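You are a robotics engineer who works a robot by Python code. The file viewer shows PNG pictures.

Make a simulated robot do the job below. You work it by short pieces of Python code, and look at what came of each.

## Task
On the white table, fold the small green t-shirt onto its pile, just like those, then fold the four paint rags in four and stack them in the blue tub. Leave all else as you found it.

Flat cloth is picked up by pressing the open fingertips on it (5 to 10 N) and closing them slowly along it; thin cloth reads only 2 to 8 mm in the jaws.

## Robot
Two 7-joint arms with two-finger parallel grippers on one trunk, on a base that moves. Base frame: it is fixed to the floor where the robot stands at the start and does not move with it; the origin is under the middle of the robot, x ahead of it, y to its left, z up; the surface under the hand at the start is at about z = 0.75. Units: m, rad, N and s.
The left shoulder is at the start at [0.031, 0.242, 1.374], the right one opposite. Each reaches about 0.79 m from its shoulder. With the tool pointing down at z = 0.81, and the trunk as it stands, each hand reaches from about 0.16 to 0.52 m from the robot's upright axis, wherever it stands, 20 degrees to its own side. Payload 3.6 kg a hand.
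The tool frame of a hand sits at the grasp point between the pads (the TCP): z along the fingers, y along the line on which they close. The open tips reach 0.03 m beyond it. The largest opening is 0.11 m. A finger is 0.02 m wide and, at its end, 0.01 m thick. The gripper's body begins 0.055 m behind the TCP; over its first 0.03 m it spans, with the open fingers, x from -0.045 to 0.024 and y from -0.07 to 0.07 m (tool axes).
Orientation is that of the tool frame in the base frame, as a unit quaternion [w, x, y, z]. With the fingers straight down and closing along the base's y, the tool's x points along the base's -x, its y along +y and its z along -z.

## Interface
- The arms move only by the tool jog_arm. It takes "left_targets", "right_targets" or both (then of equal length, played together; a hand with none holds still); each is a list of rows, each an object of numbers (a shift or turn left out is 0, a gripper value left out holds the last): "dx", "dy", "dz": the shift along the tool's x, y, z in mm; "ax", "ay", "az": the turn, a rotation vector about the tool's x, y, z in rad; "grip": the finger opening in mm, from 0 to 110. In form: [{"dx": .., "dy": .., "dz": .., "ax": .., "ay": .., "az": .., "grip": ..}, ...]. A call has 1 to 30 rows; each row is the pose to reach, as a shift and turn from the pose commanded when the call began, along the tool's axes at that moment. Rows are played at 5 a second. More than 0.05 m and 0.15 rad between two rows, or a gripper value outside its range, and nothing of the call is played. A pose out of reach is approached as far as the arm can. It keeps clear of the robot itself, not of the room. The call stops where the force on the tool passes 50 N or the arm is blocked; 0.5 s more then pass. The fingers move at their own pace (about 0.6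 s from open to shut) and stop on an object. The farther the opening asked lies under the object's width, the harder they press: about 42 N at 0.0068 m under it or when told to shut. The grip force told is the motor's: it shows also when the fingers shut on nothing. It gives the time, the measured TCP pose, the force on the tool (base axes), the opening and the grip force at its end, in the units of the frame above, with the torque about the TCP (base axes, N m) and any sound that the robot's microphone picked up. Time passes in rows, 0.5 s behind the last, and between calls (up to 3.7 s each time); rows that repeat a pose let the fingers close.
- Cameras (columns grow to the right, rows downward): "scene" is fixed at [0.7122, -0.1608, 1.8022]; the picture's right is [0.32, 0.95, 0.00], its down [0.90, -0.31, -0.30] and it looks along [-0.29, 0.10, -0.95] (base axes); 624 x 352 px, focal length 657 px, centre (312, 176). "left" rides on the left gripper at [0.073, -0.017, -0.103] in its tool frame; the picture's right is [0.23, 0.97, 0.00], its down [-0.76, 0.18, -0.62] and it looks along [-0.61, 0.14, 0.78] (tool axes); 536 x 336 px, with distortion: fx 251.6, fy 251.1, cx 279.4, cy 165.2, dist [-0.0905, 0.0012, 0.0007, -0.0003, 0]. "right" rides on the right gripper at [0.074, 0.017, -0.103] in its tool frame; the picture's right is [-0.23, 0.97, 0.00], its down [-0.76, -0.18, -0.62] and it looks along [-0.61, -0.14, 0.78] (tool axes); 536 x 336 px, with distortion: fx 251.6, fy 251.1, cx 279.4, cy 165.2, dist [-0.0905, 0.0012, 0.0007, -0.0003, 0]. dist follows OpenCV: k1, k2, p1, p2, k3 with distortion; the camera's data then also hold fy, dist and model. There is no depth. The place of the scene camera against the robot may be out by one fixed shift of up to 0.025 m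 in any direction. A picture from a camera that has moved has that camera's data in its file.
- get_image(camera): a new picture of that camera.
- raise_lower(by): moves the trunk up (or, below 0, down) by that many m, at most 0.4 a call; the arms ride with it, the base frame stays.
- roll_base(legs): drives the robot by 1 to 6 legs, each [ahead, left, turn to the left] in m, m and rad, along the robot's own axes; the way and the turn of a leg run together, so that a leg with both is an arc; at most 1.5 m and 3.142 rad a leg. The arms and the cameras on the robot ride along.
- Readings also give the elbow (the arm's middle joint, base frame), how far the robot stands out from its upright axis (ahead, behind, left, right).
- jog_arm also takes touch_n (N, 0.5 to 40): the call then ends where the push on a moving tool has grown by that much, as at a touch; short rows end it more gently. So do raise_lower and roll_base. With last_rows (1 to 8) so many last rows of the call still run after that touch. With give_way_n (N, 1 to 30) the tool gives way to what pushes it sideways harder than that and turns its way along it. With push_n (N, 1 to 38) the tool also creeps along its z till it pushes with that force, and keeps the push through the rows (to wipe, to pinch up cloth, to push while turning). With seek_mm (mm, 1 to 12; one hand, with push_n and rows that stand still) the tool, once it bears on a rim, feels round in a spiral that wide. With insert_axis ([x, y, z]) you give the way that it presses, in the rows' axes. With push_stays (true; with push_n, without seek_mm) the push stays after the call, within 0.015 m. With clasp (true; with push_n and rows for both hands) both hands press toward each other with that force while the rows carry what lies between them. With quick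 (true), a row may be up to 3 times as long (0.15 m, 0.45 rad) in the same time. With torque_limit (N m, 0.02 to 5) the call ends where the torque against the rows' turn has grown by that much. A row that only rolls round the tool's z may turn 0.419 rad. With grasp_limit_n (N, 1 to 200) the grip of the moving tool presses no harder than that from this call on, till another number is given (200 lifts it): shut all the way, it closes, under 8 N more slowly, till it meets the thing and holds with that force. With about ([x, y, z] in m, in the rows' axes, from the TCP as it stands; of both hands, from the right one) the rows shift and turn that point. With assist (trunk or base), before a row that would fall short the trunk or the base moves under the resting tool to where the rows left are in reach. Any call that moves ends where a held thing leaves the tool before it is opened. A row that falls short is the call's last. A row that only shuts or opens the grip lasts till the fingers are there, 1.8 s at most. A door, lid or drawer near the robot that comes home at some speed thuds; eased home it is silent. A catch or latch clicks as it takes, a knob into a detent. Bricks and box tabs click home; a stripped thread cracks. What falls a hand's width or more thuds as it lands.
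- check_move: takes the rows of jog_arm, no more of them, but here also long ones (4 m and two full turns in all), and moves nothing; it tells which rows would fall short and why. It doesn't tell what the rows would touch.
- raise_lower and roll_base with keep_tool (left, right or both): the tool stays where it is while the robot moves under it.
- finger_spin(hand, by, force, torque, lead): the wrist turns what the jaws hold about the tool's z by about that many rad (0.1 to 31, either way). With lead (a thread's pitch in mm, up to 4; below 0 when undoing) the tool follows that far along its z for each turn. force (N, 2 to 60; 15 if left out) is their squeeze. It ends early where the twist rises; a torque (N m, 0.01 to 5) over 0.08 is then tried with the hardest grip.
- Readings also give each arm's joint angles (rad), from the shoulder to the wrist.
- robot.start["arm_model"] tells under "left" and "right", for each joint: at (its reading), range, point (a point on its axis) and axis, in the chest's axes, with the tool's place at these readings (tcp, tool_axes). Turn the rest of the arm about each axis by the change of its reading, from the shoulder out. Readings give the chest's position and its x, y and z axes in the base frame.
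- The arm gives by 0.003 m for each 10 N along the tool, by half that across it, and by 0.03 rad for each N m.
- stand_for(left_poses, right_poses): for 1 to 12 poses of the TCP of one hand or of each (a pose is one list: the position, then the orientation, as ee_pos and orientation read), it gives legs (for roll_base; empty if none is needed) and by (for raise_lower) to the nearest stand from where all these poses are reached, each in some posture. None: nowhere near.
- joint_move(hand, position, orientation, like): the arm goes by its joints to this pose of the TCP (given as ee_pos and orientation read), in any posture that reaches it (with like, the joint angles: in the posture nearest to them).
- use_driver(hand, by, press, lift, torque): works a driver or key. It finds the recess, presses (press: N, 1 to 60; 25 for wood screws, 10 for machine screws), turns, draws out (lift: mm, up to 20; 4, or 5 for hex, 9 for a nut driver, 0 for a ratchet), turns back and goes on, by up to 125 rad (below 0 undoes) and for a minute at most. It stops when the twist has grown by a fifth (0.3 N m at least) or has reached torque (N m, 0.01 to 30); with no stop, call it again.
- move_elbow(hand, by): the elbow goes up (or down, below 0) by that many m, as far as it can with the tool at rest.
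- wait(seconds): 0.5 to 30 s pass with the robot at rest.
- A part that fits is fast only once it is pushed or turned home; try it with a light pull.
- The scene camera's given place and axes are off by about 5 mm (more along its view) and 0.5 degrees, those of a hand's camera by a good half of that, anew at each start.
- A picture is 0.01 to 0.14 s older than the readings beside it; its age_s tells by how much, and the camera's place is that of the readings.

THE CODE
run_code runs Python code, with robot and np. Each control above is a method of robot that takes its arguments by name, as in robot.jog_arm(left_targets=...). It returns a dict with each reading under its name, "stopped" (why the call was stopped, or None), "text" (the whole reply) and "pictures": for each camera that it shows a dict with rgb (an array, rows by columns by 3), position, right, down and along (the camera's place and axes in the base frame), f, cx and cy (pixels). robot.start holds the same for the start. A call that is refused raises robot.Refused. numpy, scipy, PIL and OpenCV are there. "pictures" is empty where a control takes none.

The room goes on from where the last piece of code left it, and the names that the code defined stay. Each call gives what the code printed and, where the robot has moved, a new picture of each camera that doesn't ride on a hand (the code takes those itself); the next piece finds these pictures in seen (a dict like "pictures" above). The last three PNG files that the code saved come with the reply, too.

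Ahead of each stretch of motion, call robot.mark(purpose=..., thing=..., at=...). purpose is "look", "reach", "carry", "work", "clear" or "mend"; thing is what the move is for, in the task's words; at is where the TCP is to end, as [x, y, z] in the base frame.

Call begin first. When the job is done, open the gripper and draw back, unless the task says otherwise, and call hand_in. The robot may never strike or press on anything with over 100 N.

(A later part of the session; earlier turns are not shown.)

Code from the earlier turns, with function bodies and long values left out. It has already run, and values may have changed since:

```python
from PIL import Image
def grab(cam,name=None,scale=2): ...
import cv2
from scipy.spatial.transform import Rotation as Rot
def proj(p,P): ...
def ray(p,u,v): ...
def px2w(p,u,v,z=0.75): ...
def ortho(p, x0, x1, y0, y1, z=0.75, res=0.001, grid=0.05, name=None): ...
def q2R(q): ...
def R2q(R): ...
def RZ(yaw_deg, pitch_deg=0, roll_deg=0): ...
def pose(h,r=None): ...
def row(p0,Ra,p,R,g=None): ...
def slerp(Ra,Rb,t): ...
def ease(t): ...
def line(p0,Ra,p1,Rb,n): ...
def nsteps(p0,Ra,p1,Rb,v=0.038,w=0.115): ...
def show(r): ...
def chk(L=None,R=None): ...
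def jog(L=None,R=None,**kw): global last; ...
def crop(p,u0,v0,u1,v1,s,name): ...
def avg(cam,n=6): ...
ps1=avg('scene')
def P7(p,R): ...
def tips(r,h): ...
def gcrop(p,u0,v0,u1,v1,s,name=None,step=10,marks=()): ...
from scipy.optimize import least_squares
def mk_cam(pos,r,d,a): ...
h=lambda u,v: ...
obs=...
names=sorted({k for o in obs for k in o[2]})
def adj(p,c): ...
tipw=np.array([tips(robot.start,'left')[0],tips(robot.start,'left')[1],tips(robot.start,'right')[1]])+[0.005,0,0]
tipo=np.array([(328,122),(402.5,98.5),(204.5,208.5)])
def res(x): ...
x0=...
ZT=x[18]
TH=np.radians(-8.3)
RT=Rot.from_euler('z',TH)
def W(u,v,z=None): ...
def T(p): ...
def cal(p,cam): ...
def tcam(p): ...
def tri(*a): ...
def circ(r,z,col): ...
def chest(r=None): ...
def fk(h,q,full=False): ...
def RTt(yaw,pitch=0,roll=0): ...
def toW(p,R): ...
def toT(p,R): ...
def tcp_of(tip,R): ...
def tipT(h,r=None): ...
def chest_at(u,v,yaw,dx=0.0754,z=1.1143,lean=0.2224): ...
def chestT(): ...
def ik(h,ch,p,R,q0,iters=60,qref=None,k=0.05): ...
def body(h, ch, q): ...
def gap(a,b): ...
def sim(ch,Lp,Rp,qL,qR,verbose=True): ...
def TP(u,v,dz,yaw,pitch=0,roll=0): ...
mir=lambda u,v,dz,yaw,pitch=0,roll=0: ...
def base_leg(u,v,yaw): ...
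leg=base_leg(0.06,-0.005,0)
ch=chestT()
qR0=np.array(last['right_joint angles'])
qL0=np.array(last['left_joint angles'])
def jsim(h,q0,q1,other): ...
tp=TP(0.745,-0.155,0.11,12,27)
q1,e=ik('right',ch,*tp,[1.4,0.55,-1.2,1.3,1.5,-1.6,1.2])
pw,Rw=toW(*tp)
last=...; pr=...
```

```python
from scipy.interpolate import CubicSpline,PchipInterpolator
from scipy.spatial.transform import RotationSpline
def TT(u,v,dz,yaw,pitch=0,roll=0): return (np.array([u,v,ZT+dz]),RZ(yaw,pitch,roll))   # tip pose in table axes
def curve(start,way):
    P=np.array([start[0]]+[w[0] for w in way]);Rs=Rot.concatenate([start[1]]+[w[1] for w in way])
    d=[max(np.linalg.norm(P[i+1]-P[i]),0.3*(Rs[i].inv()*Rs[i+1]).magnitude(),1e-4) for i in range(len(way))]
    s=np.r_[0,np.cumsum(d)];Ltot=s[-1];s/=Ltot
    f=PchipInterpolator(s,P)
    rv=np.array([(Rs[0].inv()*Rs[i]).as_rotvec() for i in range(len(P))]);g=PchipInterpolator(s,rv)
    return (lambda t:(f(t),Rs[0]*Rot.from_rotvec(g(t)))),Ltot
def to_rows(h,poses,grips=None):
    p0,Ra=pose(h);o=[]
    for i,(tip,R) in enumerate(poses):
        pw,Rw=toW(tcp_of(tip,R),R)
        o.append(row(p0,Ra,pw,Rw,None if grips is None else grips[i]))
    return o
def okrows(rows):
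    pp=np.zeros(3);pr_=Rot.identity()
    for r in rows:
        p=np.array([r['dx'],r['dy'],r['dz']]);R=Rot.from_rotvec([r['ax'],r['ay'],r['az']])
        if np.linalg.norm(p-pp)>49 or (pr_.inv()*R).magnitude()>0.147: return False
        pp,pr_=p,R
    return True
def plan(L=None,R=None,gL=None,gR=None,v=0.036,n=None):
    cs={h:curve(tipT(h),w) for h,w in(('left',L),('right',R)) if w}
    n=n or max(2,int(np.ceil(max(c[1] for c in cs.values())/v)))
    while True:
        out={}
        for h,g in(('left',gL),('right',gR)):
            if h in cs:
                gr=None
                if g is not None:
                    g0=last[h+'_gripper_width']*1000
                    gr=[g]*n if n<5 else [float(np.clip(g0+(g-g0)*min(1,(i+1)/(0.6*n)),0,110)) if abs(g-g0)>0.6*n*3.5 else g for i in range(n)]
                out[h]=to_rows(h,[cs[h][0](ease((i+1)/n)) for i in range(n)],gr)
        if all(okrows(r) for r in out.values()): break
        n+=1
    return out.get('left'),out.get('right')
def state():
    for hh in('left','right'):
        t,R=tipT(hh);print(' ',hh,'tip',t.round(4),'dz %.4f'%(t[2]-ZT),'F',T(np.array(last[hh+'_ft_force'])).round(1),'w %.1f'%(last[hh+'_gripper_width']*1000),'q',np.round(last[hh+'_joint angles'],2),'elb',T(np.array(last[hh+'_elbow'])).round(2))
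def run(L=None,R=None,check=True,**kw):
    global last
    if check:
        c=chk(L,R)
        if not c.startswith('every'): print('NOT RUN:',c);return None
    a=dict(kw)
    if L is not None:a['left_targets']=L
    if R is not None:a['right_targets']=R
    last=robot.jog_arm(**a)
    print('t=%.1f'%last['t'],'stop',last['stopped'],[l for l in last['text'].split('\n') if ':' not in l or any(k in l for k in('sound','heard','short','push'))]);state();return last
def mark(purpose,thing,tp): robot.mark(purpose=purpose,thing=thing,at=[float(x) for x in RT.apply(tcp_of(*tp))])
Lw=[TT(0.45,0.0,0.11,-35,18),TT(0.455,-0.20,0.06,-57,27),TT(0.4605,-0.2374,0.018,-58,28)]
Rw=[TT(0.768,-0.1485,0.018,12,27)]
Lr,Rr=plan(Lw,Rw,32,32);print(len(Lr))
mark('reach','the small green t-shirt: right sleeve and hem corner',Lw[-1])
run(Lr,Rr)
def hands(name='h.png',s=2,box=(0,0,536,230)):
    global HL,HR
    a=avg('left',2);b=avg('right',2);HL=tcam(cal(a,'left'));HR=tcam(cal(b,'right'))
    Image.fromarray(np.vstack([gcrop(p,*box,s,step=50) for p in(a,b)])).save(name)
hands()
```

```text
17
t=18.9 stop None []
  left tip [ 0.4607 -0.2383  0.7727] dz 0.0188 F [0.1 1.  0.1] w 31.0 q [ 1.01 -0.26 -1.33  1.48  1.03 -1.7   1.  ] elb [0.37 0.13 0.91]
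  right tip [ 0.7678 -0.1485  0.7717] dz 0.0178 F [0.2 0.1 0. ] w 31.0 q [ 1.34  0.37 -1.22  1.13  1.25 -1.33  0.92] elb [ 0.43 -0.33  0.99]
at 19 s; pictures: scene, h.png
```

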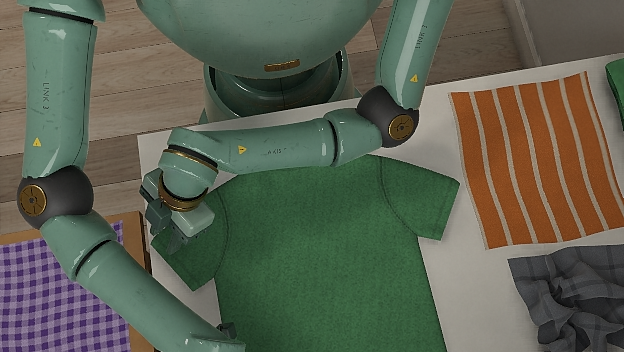

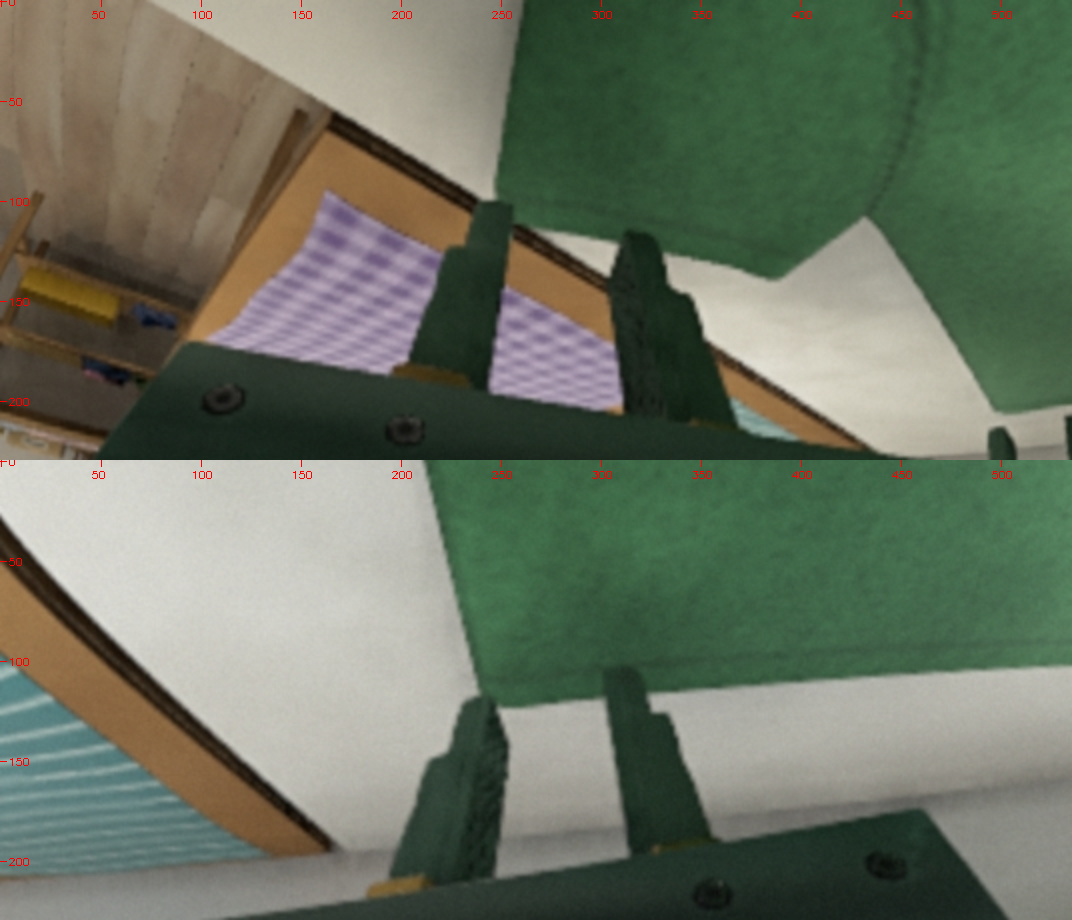

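```python
def finger_pts(h,dz=None,w=None):
    t,R=tipT(h);w=last[h+'_gripper_width'] if w is None else w
    P=[t+R.apply([sx*0.006,s*(w/2+k),0]) for s in(-1,1) for k in(0,0.008) for sx in(-1,1)]
    P=np.array(P)
    if dz is not None: P[:,2]=ZT+dz
    return P
def hv(name='h.png',dz=0.001,box=(160,0,400,170),s=4):
    global HL,HR
    a=avg('left',2);b=avg('right',2);HL=tcam(cal(a,'left'));HR=tcam(cal(b,'right'))
    ims=[]
    for hh,p,c in(('left',a,HL),('right',b,HR)):
        im=gcrop(p,*box,s,step=20,marks=list(proj(c,finger_pts(hh))))
        if dz is not None:
            for m in proj(c,finger_pts(hh,dz)):
                if np.all(np.isfinite(m)): cv2.circle(im,(int((m[0]-box[0]+.5)*s),int((m[1]-box[1]+.5)*s)),3,(255,255,0),-1)
        ims.append(im)
    Image.fromarray(np.hstack(ims)).save(name)
hv(s=3)
```

```text
at 19 s; pictures: h.png
```

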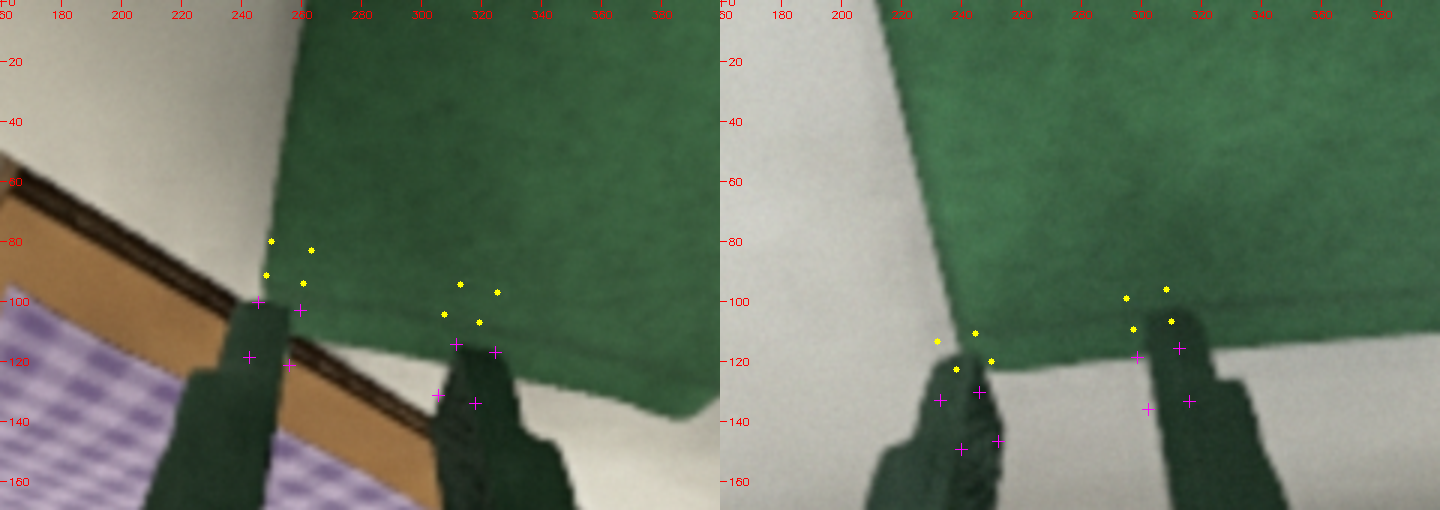

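```python
pl3=avg('left',2);pr3=avg('right',2)
def tool_cam(p,hh,r):
    pp,R=pose(hh,r);q=dict(p);q['position']=R.inv().apply(p['position']-pp)
    for k in('right','down','along'):q[k]=R.inv().apply(p[k])
    return q
TC=dict(l=tool_cam(pl3,'left',last),r=tool_cam(pr3,'right',last))
tipobs=dict(l=[(-0.0155,(255,101)),(0.0155,(310.5,114.5)),(-0.055,(186,87.5)),(0.055,(374,128.5))],r=[(-0.0155,(245,116.5)),(0.0155,(301,103.5)),(-0.055,(187,130.5)),(0.055,(371,92))])
obs2=obs+[('r',pr,dict(hR=(247,56.5),hL=(532,49))),('r',pr3,dict(hR=(242,124))),('l',pl3,dict(sRi=(387,139.5),aR=(432,107),hR=(500,206)))]
nP=len(names);nV=len(obs2)
def res2(x):
    C=dict(s=x[0:6],l=x[6:12],r=x[12:18]);z=x[18];P={n:np.r_[x[19+2*i:21+2*i],z] for i,n in enumerate(names)}
    o0=19+2*nP;tx=x[o0];V=x[o0+1:].reshape(nV,6);e=[]
    for i,(c,p,o) in enumerate(obs2):
        q=adj(adj(p,C[c]),V[i])
        for n,uv in o.items(): e+=list((proj(q,P[n])-uv)/0.9)
        e+=list(V[i][:3]/(0.002 if c!='s' else 1e-5))+list(V[i][3:]/(0.005 if c!='s' else 1e-5))
    for c in'lr':
        for y,uv in tipobs[c]: e+=list((proj(adj(TC[c],C[c]),np.array([tx,y,0.03]))-uv)/1.5)
    e+=list(((proj(adj(ps1,C['s']),tipw)-tipo)/2.5).ravel())
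    e+=list(C['s'][:3]/0.014)+list(C['s'][3:]/0.007)
    for c in'lr': e+=list(C[c][:3]/0.002)+list(C[c][3:]/0.005)
    e+=[(z-0.75)/0.01,(tx-0.006)/0.003]
    return np.array(e)
s=least_squares(res2,np.r_[x0,0.006,np.zeros(6*nV)]);x=s.x
CAL=dict(scene=x[0:6],left=x[6:12],right=x[12:18]);print({k:v.round(4) for k,v in CAL.items()},x[18],x[19+2*nP],np.sqrt(np.mean(s.fun**2)))
print(x[20+2*nP:].reshape(nV,6).round(4))
print({n:T(np.r_[x[19+2*i:21+2*i],0])[:2].round(3).tolist() for i,n in enumerate(names)})
hv(s=3)
```

```text
{'scene': array([ 0.0062, -0.0094,  0.0036,  0.0005, -0.0025,  0.0013]), 'left': array([ 0.0006,  0.0004,  0.0032, -0.003 , -0.0039,  0.0006]), 'right': array([ 0.0006, -0.0008,  0.0003, -0.0018,  0.0012,  0.0042])} 0.7510405853171177 0.010291642381572616 0.6340489881754654
[[-0.      0.      0.     -0.     -0.      0.    ]
 [-0.0012  0.0007 -0.0011 -0.0007 -0.0017 -0.0006]
 [-0.0011 -0.0017 -0.0005  0.0041 -0.0044  0.0015]
 [ 0.0003  0.0011 -0.     -0.0042  0.0014 -0.0017]
 [ 0.0002  0.0019 -0.0001 -0.0076  0.0007  0.0039]
 [ 0.002  -0.0003 -0.0007  0.0012  0.0051 -0.0001]
 [ 0.002  -0.002  -0.      0.0022  0.0022  0.0007]
 [ 0.0001 -0.0004  0.0019  0.0013 -0.0045  0.0045]]
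{'aL': [0.522, 0.159], 'aR': [0.527, -0.174], 'cL': [0.335, 0.044], 'cR': [0.337, -0.063], 'hL': [0.784, 0.161], 'hR': [0.788, -0.169], 'o1': [0.282, 0.272], 'o2': [0.287, 0.522], 'o3': [0.564, 0.266], 'o4': [0.564, 0.515], 'sLi': [0.535, 0.196], 'sLo': [0.446, 0.25], 'sRi': [0.544, -0.212], 'sRo': [0.454, -0.269]}
at 19 s; pictures: h.png
```

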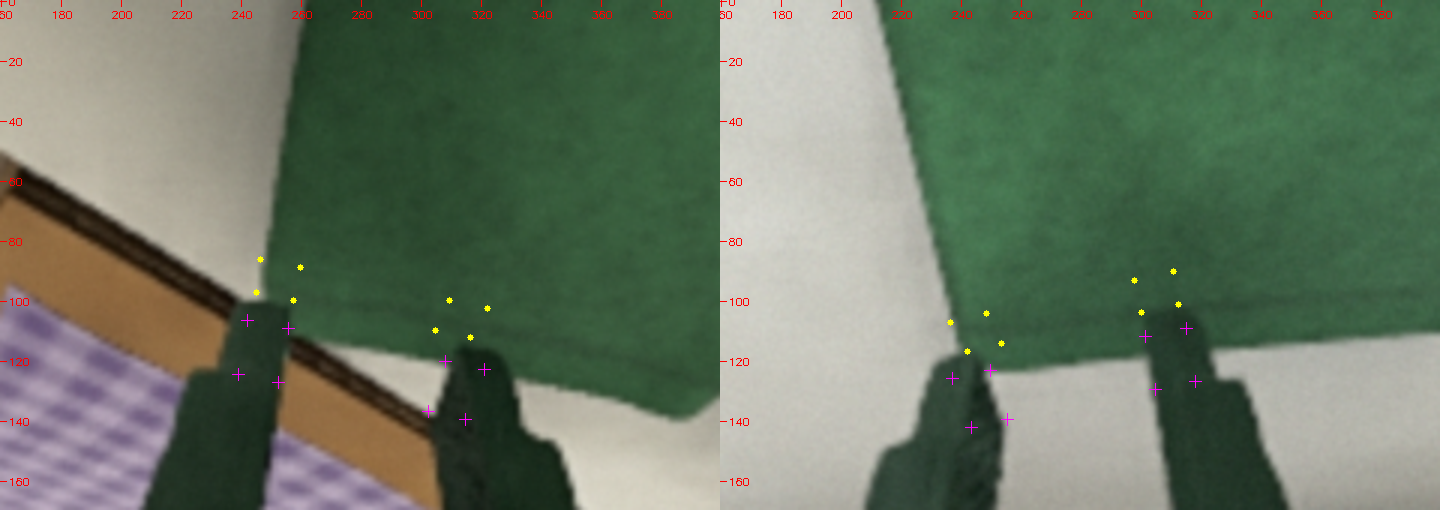

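```python
ZT=0.751
def finger_pts(h,dz=None,w=None):
    t,R=tipT(h);w=last[h+'_gripper_width'] if w is None else w
    P=np.array([t+R.apply([sx*0.01,s*(w/2+k),0]) for s in(-1,1) for k in(0,0.009) for sx in(-1,1)])
    if dz is not None: P[:,2]=ZT+dz
    return P
def rel(h,ds,grips=None):
    t,R=tipT(h);return to_rows(h,[(t+np.array(d),R) for d in ds],grips)
ds=[(0,0,-0.004),(0,0,-0.007)]+[(0,0,-0.007)]*4
mark('reach','the small green t-shirt: right sleeve and hem corner',TT(0.4605,-0.2374,0.005,-58,28))
run(rel('left',ds),rel('right',ds),push_n=7);print(last['text'])
hv(s=3,dz=None)
```

```text
t=20.4 stop None []
  left tip [ 0.4638 -0.2424  0.7553] dz 0.0043 F [0.5 1.8 4.2] w 31.0 q [ 1.   -0.26 -1.35  1.42  0.99 -1.63  0.96] elb [0.36 0.13 0.9 ]
  right tip [ 0.7741 -0.1471  0.7547] dz 0.0037 F [-0.9 -0.4  4.5] w 31.0 q [ 1.32  0.33 -1.22  1.04  1.23 -1.27  0.86] elb [ 0.43 -0.32  0.98]
t: 20.4
left_ee_pos: [0.4183, -0.2939, 0.7818]
left_orientation: [0.203, 0.53, 0.813, -0.133]
left_ft_force: [0.8, 1.7, 4.2]
left_mean force: [0.58, 0.58, 0.91]
left_ft_torque: [-0.04, 0.01, -0.03]
left_gripper_width: 0.031
left_grip_force: 0.8
left_joint angles: [0.998, -0.262, -1.349, 1.421, 0.988, -1.628, 0.956]
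left_elbow: [0.379, 0.074, 0.9049]
right_ee_pos: [0.731, -0.2583, 0.7814]
right_orientation: [0.236, -0.032, 0.971, 0.009]
right_ft_force: [-1.0, -0.3, 4.5]
right_mean force: [-0.07, -0.28, 1.16]
right_ft_torque: [0.06, 0.0, 0.03]
right_gripper_width: 0.031
right_grip_force: 0.0
right_joint angles: [1.325, 0.328, -1.216, 1.04, 1.225, -1.269, 0.859]
right_elbow: [0.381, -0.381, 0.9832]
left joints allow a turn about the tool's z of: [4.363, -0.873]
right joints allow a turn about the tool's z of: [2.269, -3.84]
trunk travel left (down, up): [-0.228, 0.536]
robot x, y, heading: [0.0595, -0.0132, -0.139]
stands out: [0.73, 0.32, 0.31, 0.39]
chest position: [0.1325, -0.0261, 1.1147]
chest axes: [[0.9661, -0.1361, -0.2195], [0.1395, 0.9902, 0.0], [0.2174, -0.0306, 0.9756]]
at 20 s; pictures: scene, h.png
```

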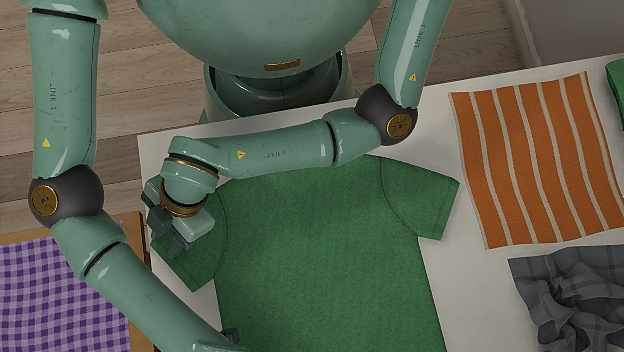

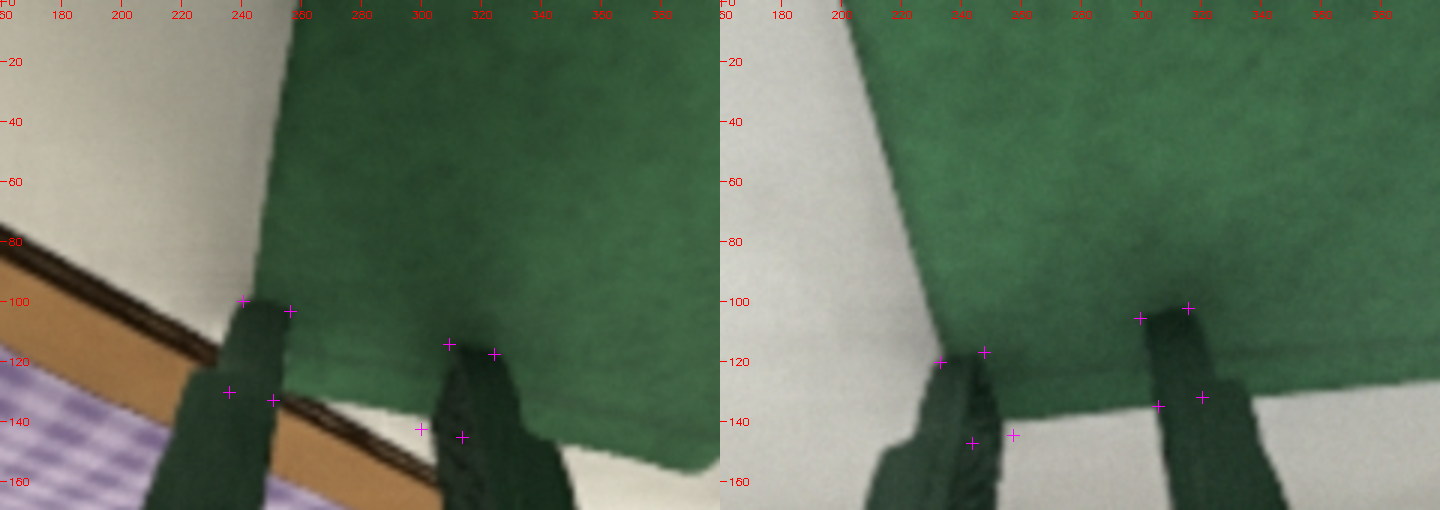

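```python
def close_rows(h,side,pre=2,step=4.0,post=2,n=None):
    w0=last[h+'_gripper_width']*1000
    n=n or int(np.ceil(w0/step))
    rows=[dict(dy=0.0) for i in range(pre)]
    for i in range(n):
        w=w0*(1-(i+1)/n)
        rows.append(dict(dy=float(side*(w0-max(w,4))/2),grip=float(max(w,0))))
    rows+=[dict(rows[-1]) for i in range(post)]
    return rows
mark('work','the small green t-shirt: pinch right sleeve and hem corner',TT(0.475,-0.235,0.005,-58,28))
run(close_rows('left',1,n=7),close_rows('right',1,n=7),push_n=7)
hv(s=3,dz=None)
```

```text
t=27.7 stop None []
  left tip [ 0.475  -0.237   0.7552] dz 0.0042 F [-2.1 -0.   8.8] w 3.5 q [ 1.01 -0.24 -1.34  1.42  0.99 -1.6   0.92] elb [0.37 0.13 0.91]
  right tip [ 0.7721 -0.1343  0.755 ] dz 0.0040 F [-0.4 -1.1  7.2] w 2.6 q [ 1.33  0.3  -1.22  1.03  1.22 -1.29  0.89] elb [ 0.43 -0.31  0.98]
at 28 s; pictures: scene, h.png
```

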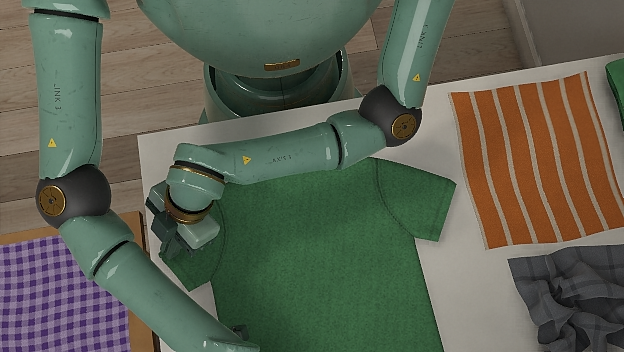

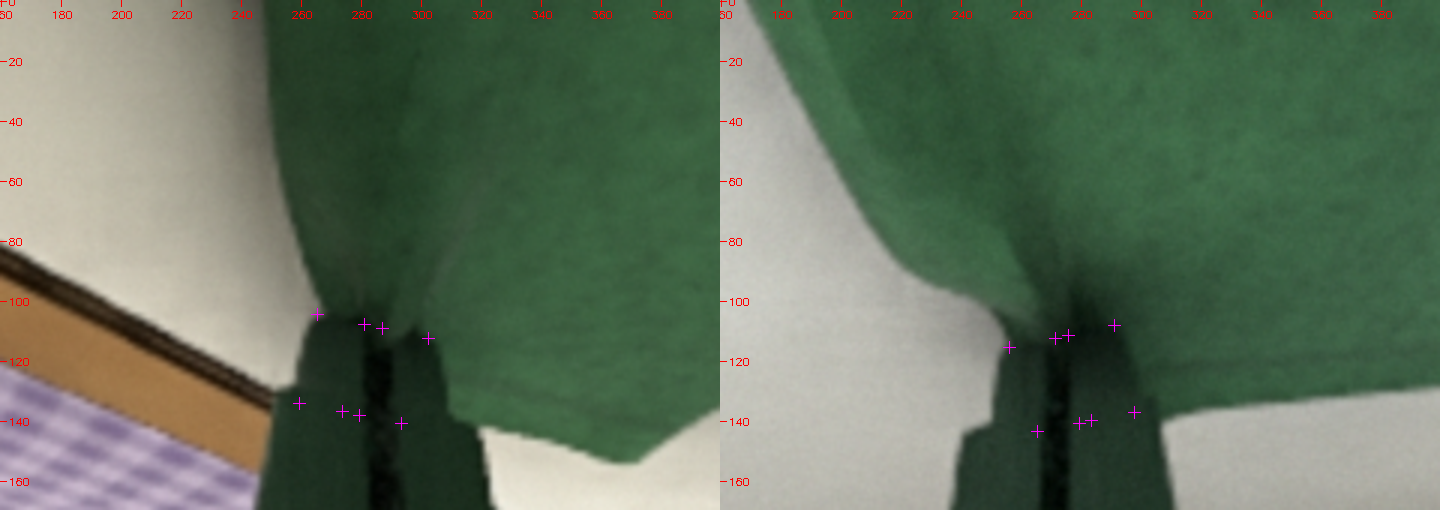

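```python
def sv(name='s.png',box=(0.25,0.80,-0.32,0.32),res=0.0006,dz=0.001,n=3,marks=()):
    global SC
    SC=tcam(cal(avg('scene',n),'scene'))
    im=ortho(SC,*box,z=ZT+dz,res=res,grid=0.05)
    for m in marks: cv2.drawMarker(im,(int((box[3]-m[1])/res),int((box[1]-m[0])/res)),(255,0,255),cv2.MARKER_CROSS,12,1)
    Image.fromarray(im).save(name)
ZT=0.7505
sv(marks=[(0.522,0.159),(0.446,0.25),(0.535,0.196),(0.527,-0.174),(0.544,-0.212)])
```

```text
at 28 s; pictures: s.png
```

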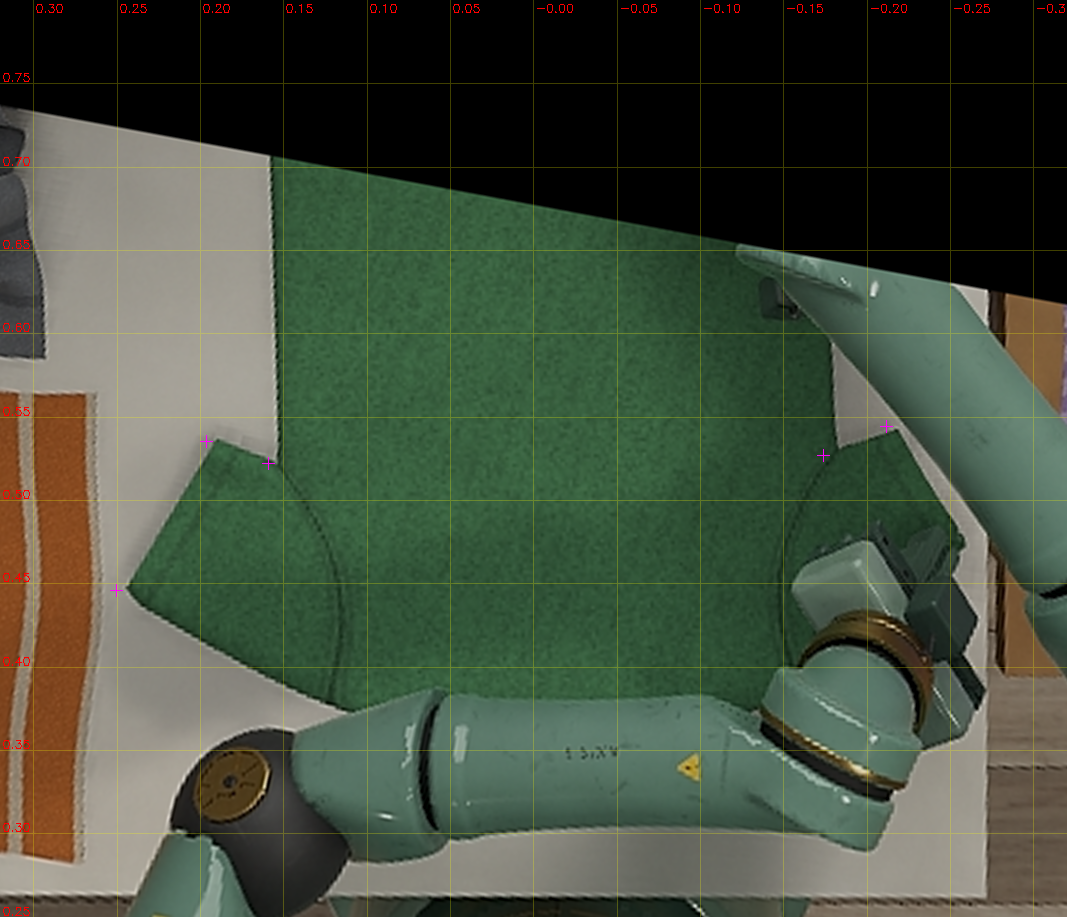

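```python
def arc(h,end,H,n,p=1.7,lag=0.0):
    t0,Ra=tipT(h);t1,Rb=end;o=[]
    for i in range(n):
        a=(i+1)/n;s=0.5*a+0.5*(0.5-0.5*np.cos(np.pi*a))
        pos=t0+(t1-t0)*s;pos[2]+=H*(1-abs(2*s-1)**p)
        o.append((pos,slerp(Ra,Rb,s)))
    return o
eL=TT(0.4685,0.030,0.017,-95,40);eR=TT(0.770,-0.056,0.013,-8,32,-12)
Lr=to_rows('left',arc('left',eL,0.10,16));Rr=to_rows('right',arc('right',eR,0.034,16,p=2.2))
print(okrows(Lr),okrows(Rr))
mark('work','the small green t-shirt: fold the right side in',eL)
run(Lr,Rr)
hands();sv()
```

```text
True True
t=31.4 stop None []
  left tip [0.4693 0.0305 0.7659] dz 0.0154 F [0.5 0.4 1.6] w 3.5 q [ 0.76  0.61 -0.89  1.99  1.68 -1.49 -0.26] elb [0.31 0.4  0.89]
  right tip [ 0.7697 -0.0561  0.7604] dz 0.0099 F [ 0.3 -0.2  0.3] w 2.6 q [ 1.4  -0.16 -1.32  0.6   0.96 -1.52  1.52] elb [ 0.44 -0.17  1.  ]
at 31 s; pictures: scene, h.png, s.png
```

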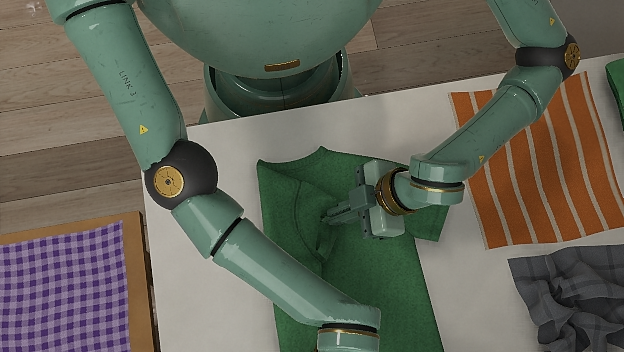

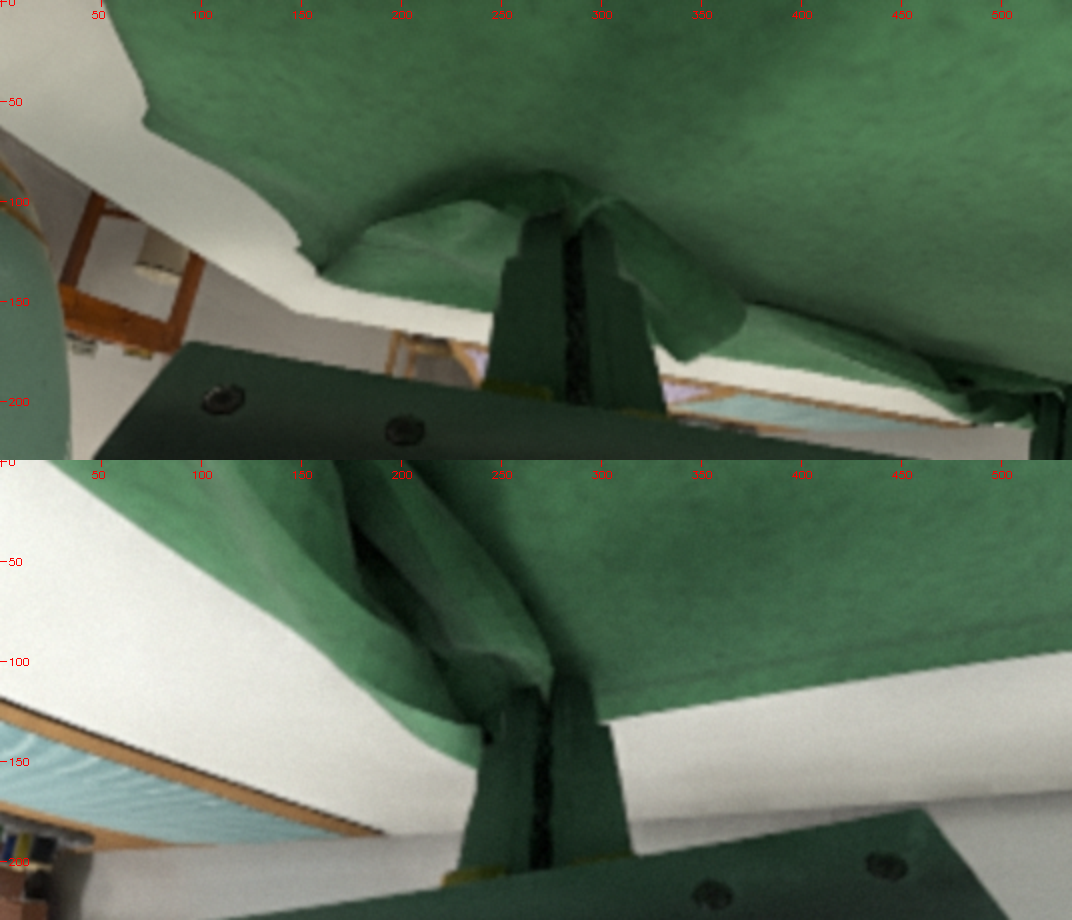

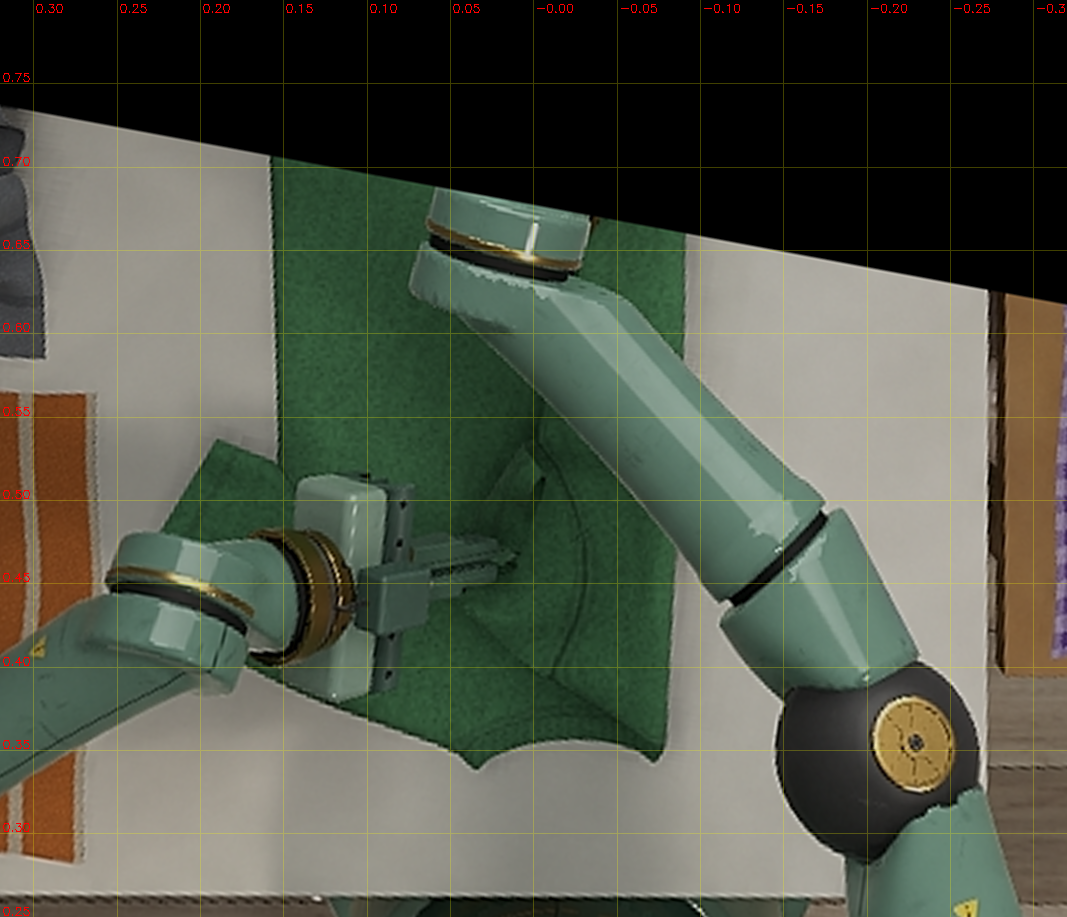

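```python
for uv in[(237,152),(205,131),(175,98),(130,67),(80,36),(30,3)]:
    print(uv,px2w(HR,*uv,ZT+0.005).round(3))
for uv in[(305,129),(420,113),(530,96)]: print(uv,px2w(HR,*uv,ZT+0.002).round(3))
sv(box=(0.28,0.70,-0.2,0.2),res=0.0004)
```

```text
(237, 152) [ 0.81  -0.113  0.756]
(205, 131) [ 0.767 -0.11   0.756]
(175, 98) [ 0.728 -0.098  0.756]
(130, 67) [ 0.7   -0.097  0.756]
(80, 36) [ 0.677 -0.098  0.756]
(30, 3) [ 0.656 -0.099  0.756]
(305, 129) [ 0.794 -0.047  0.752]
(420, 113) [0.795 0.023 0.752]
(530, 96) [0.792 0.079 0.752]
at 31 s; pictures: s.png
```

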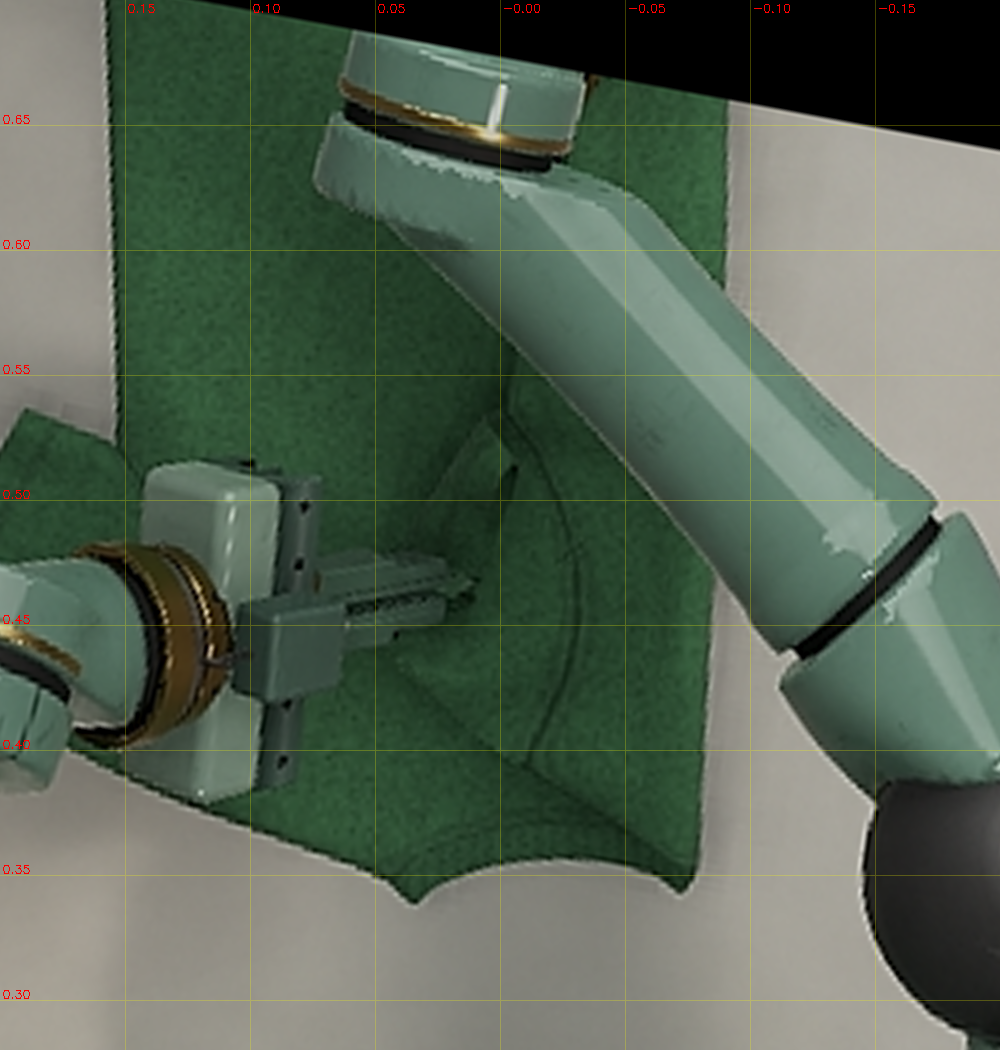

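```python
way=[TT(0.467,-0.025,0.085,-86,35),TT(0.465,-0.095,0.112,-78,32),TT(0.463,-0.105,0.100,-78,32),TT(0.460,-0.06,0.066,-86,36),TT(0.458,-0.012,0.017,-95,40)]
Lr,_=plan(way,None,v=0.022);print(len(Lr))
mark('mend','the small green t-shirt: lay the right sleeve shorter',way[-1])
run(Lr,None)
hands();sv(box=(0.28,0.70,-0.2,0.2),res=0.0004)
```

```text
14
t=34.5 stop None []
  left tip [ 0.458  -0.0126  0.7669] dz 0.0164 F [ 0.1 -0.3  1.4] w 3.5 q [ 0.8   0.52 -0.98  1.98  1.59 -1.46 -0.16] elb [0.32 0.37 0.88]
  right tip [ 0.7697 -0.0559  0.7604] dz 0.0099 F [ 0.1 -0.2  0.2] w 2.6 q [ 1.4  -0.16 -1.32  0.6   0.96 -1.51  1.52] elb [ 0.44 -0.17  1.  ]
at 35 s; pictures: scene, h.png, s.png
```

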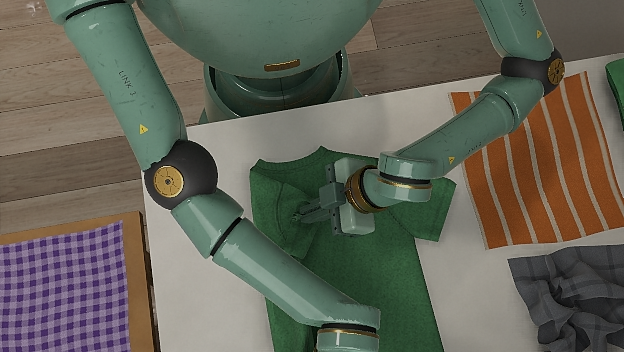

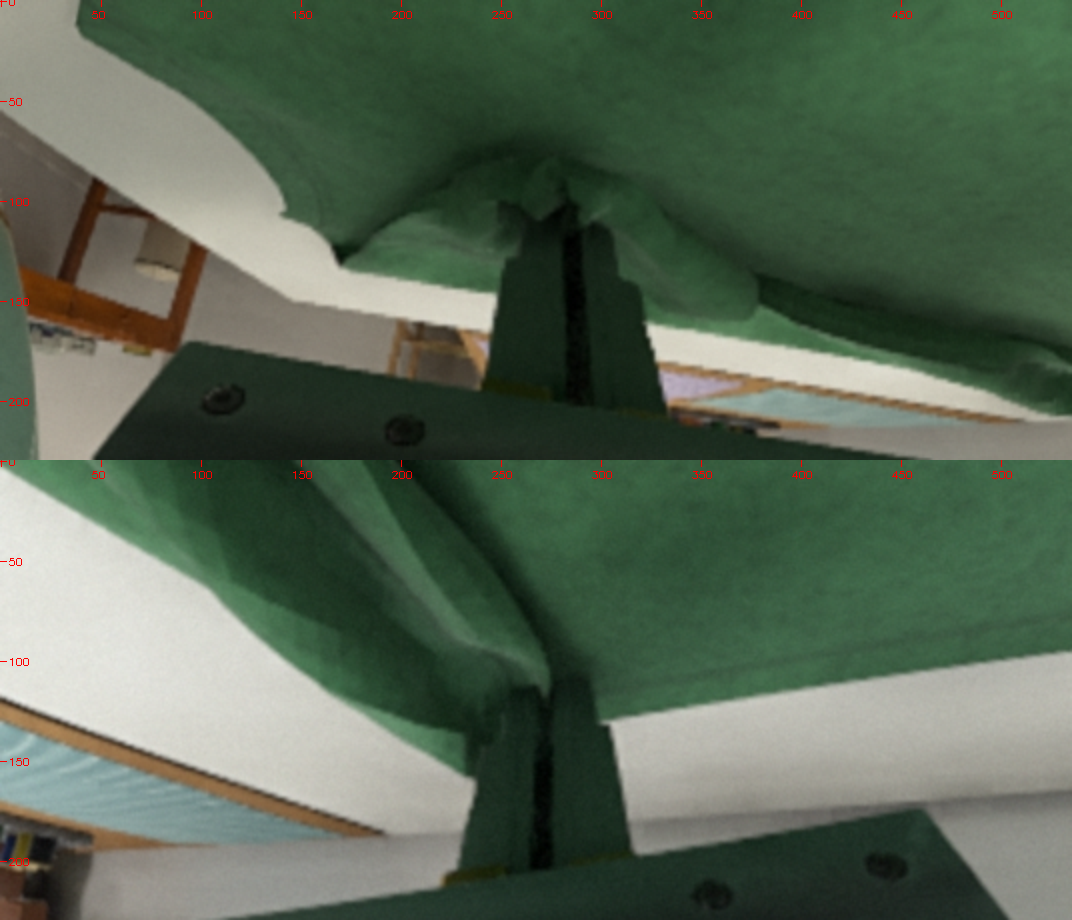

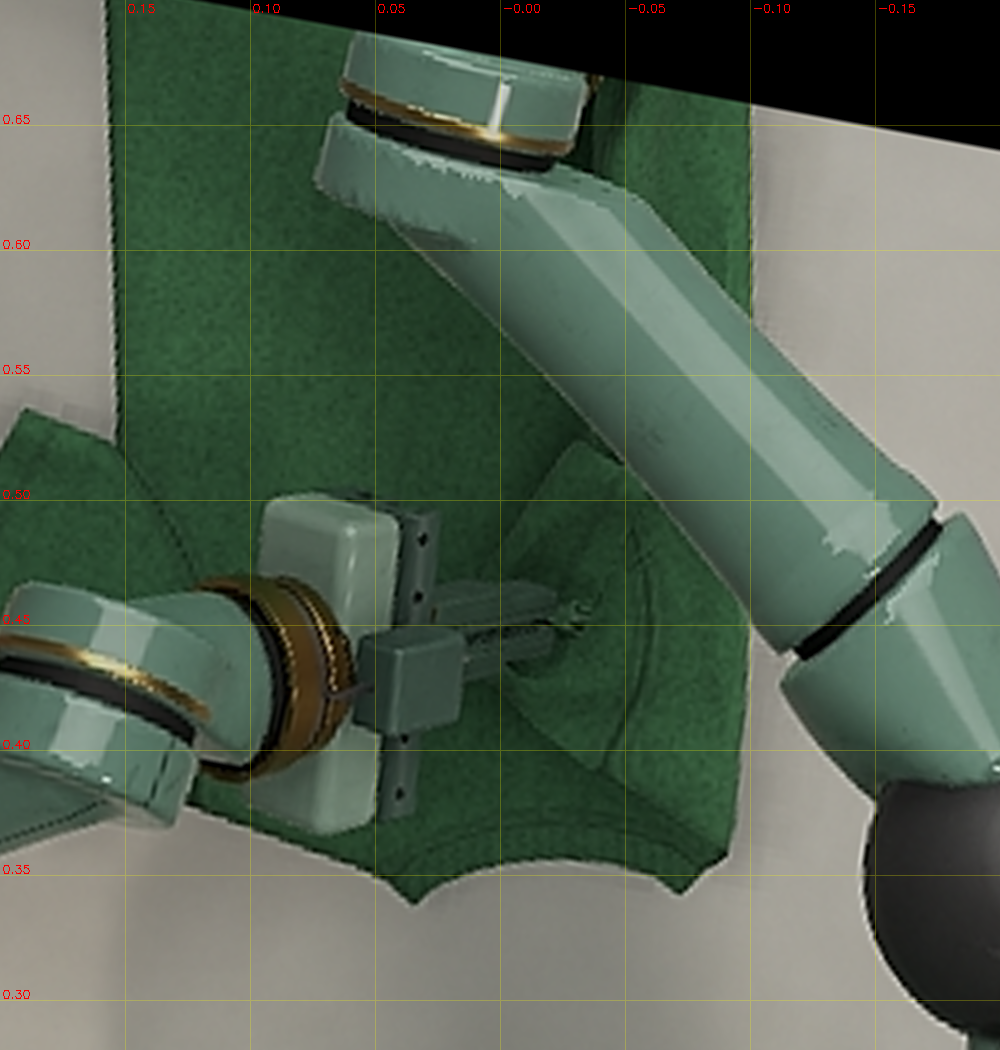

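```python
def seq(h,way,n,grips=None):
    f,_=curve(tipT(h),way);return [f(ease((i+1)/n)) for i in range(n)]
tl,Rl=tipT('left');tr,Rr_=tipT('right')
PL=[(tl,Rl),(tl+[0,0.002,0.001],Rl),(tl+[0,0.012,0.003],Rl),(tl+[0,0.03,0.008],Rl)]
PR=[(tr,Rr_),(tr+[0,0.003,0.002],Rr_),(tr+[0,0.016,0.003],Rr_),(tr+[-0.002,0.034,0.004],Rr_)]
def cont(P,way,n):
    f,_=curve(P[-1],way);return P+[f((i+1)/n*(1.25-0.25*(i+1)/n)) for i in range(n)]
PL=cont(PL,[TT(0.47,0.07,0.07,-75,32),TT(0.56,0.21,0.13,-25,18)],12)
PR=cont(PR,[TT(0.745,0.0,0.05,0,30,-6),TT(0.66,-0.05,0.10,15,25),TT(0.54,-0.10,0.13,25,18)],12)
Lr=to_rows('left',PL,[20]+[32]*15);Rr=to_rows('right',PR,[16,24]+[32]*14)
print(okrows(Lr),okrows(Rr))
ch=chestT()
qa,qb=sim(ch,[(tcp_of(*p),p[1]) for p in PL[::3]],[(tcp_of(*p),p[1]) for p in PR[::3]],np.array(last['left_joint angles']),np.array(last['right_joint angles']))
mark('clear','the small green t-shirt',PL[-1])
run(Lr,Rr)
hands();sv()
```

```text
True True
0 L [ 0.8   0.52 -0.98  1.98  1.59 -1.46 -0.17] 0.000 R [ 1.42 -0.15 -1.41  0.6   1.03 -1.5   1.54] 0.000 gap 0.091 vmax 0.431 zmin 0.799 0.810
1 L [ 0.79  0.61 -0.94  2.03  1.65 -1.46 -0.2 ] 0.000 R [ 1.47 -0.34 -1.5   0.3   1.1  -1.37  1.45] 0.001 gap 0.084 vmax 0.456 zmin 0.807 0.814
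2 L [ 0.9   0.76 -0.94  2.26  1.57 -1.59  0.37] 0.000 R [ 1.48  0.06 -1.41  1.13  1.25 -1.62  1.54] 0.000 gap 0.116 vmax 0.494 zmin 0.871 0.874
3 L [ 1.02  0.85 -0.94  2.32  1.63 -1.74  0.78] 0.000 R [ 1.48  0.37 -1.35  1.63  1.46 -1.72  1.49] 0.000 gap 0.147 vmax 0.515 zmin 0.907 0.915
4 L [ 1.15  0.9  -0.95  2.25  1.73 -1.86  1.06] 0.000 R [ 1.51  0.53 -1.35  1.91  1.63 -1.82  1.53] 0.000 gap 0.162 vmax 0.526 zmin 0.936 0.937
5 L [ 1.24  0.92 -0.98  2.12  1.81 -1.95  1.24] 0.000 R [ 1.54  0.64 -1.36  2.12  1.77 -1.89  1.61] 0.000 gap 0.197 vmax 0.529 zmin 0.950 0.950
t=44.1 stop None []
  left tip [0.5583 0.2097 0.882 ] dz 0.1315 F [ 0.2  0.2 -0.2] w 32.3 q [ 1.26  0.92 -1.    2.12  1.82 -1.95  1.25] elb [0.34 0.47 1.02]
  right tip [ 0.54   -0.1     0.8785] dz 0.1280 F [ 0.1 -0.2  0.1] w 32.0 q [ 1.42  0.61 -1.23  2.13  1.77 -2.02  1.64] elb [ 0.41 -0.4   1.02]
at 44 s; pictures: scene, h.png, s.png
```

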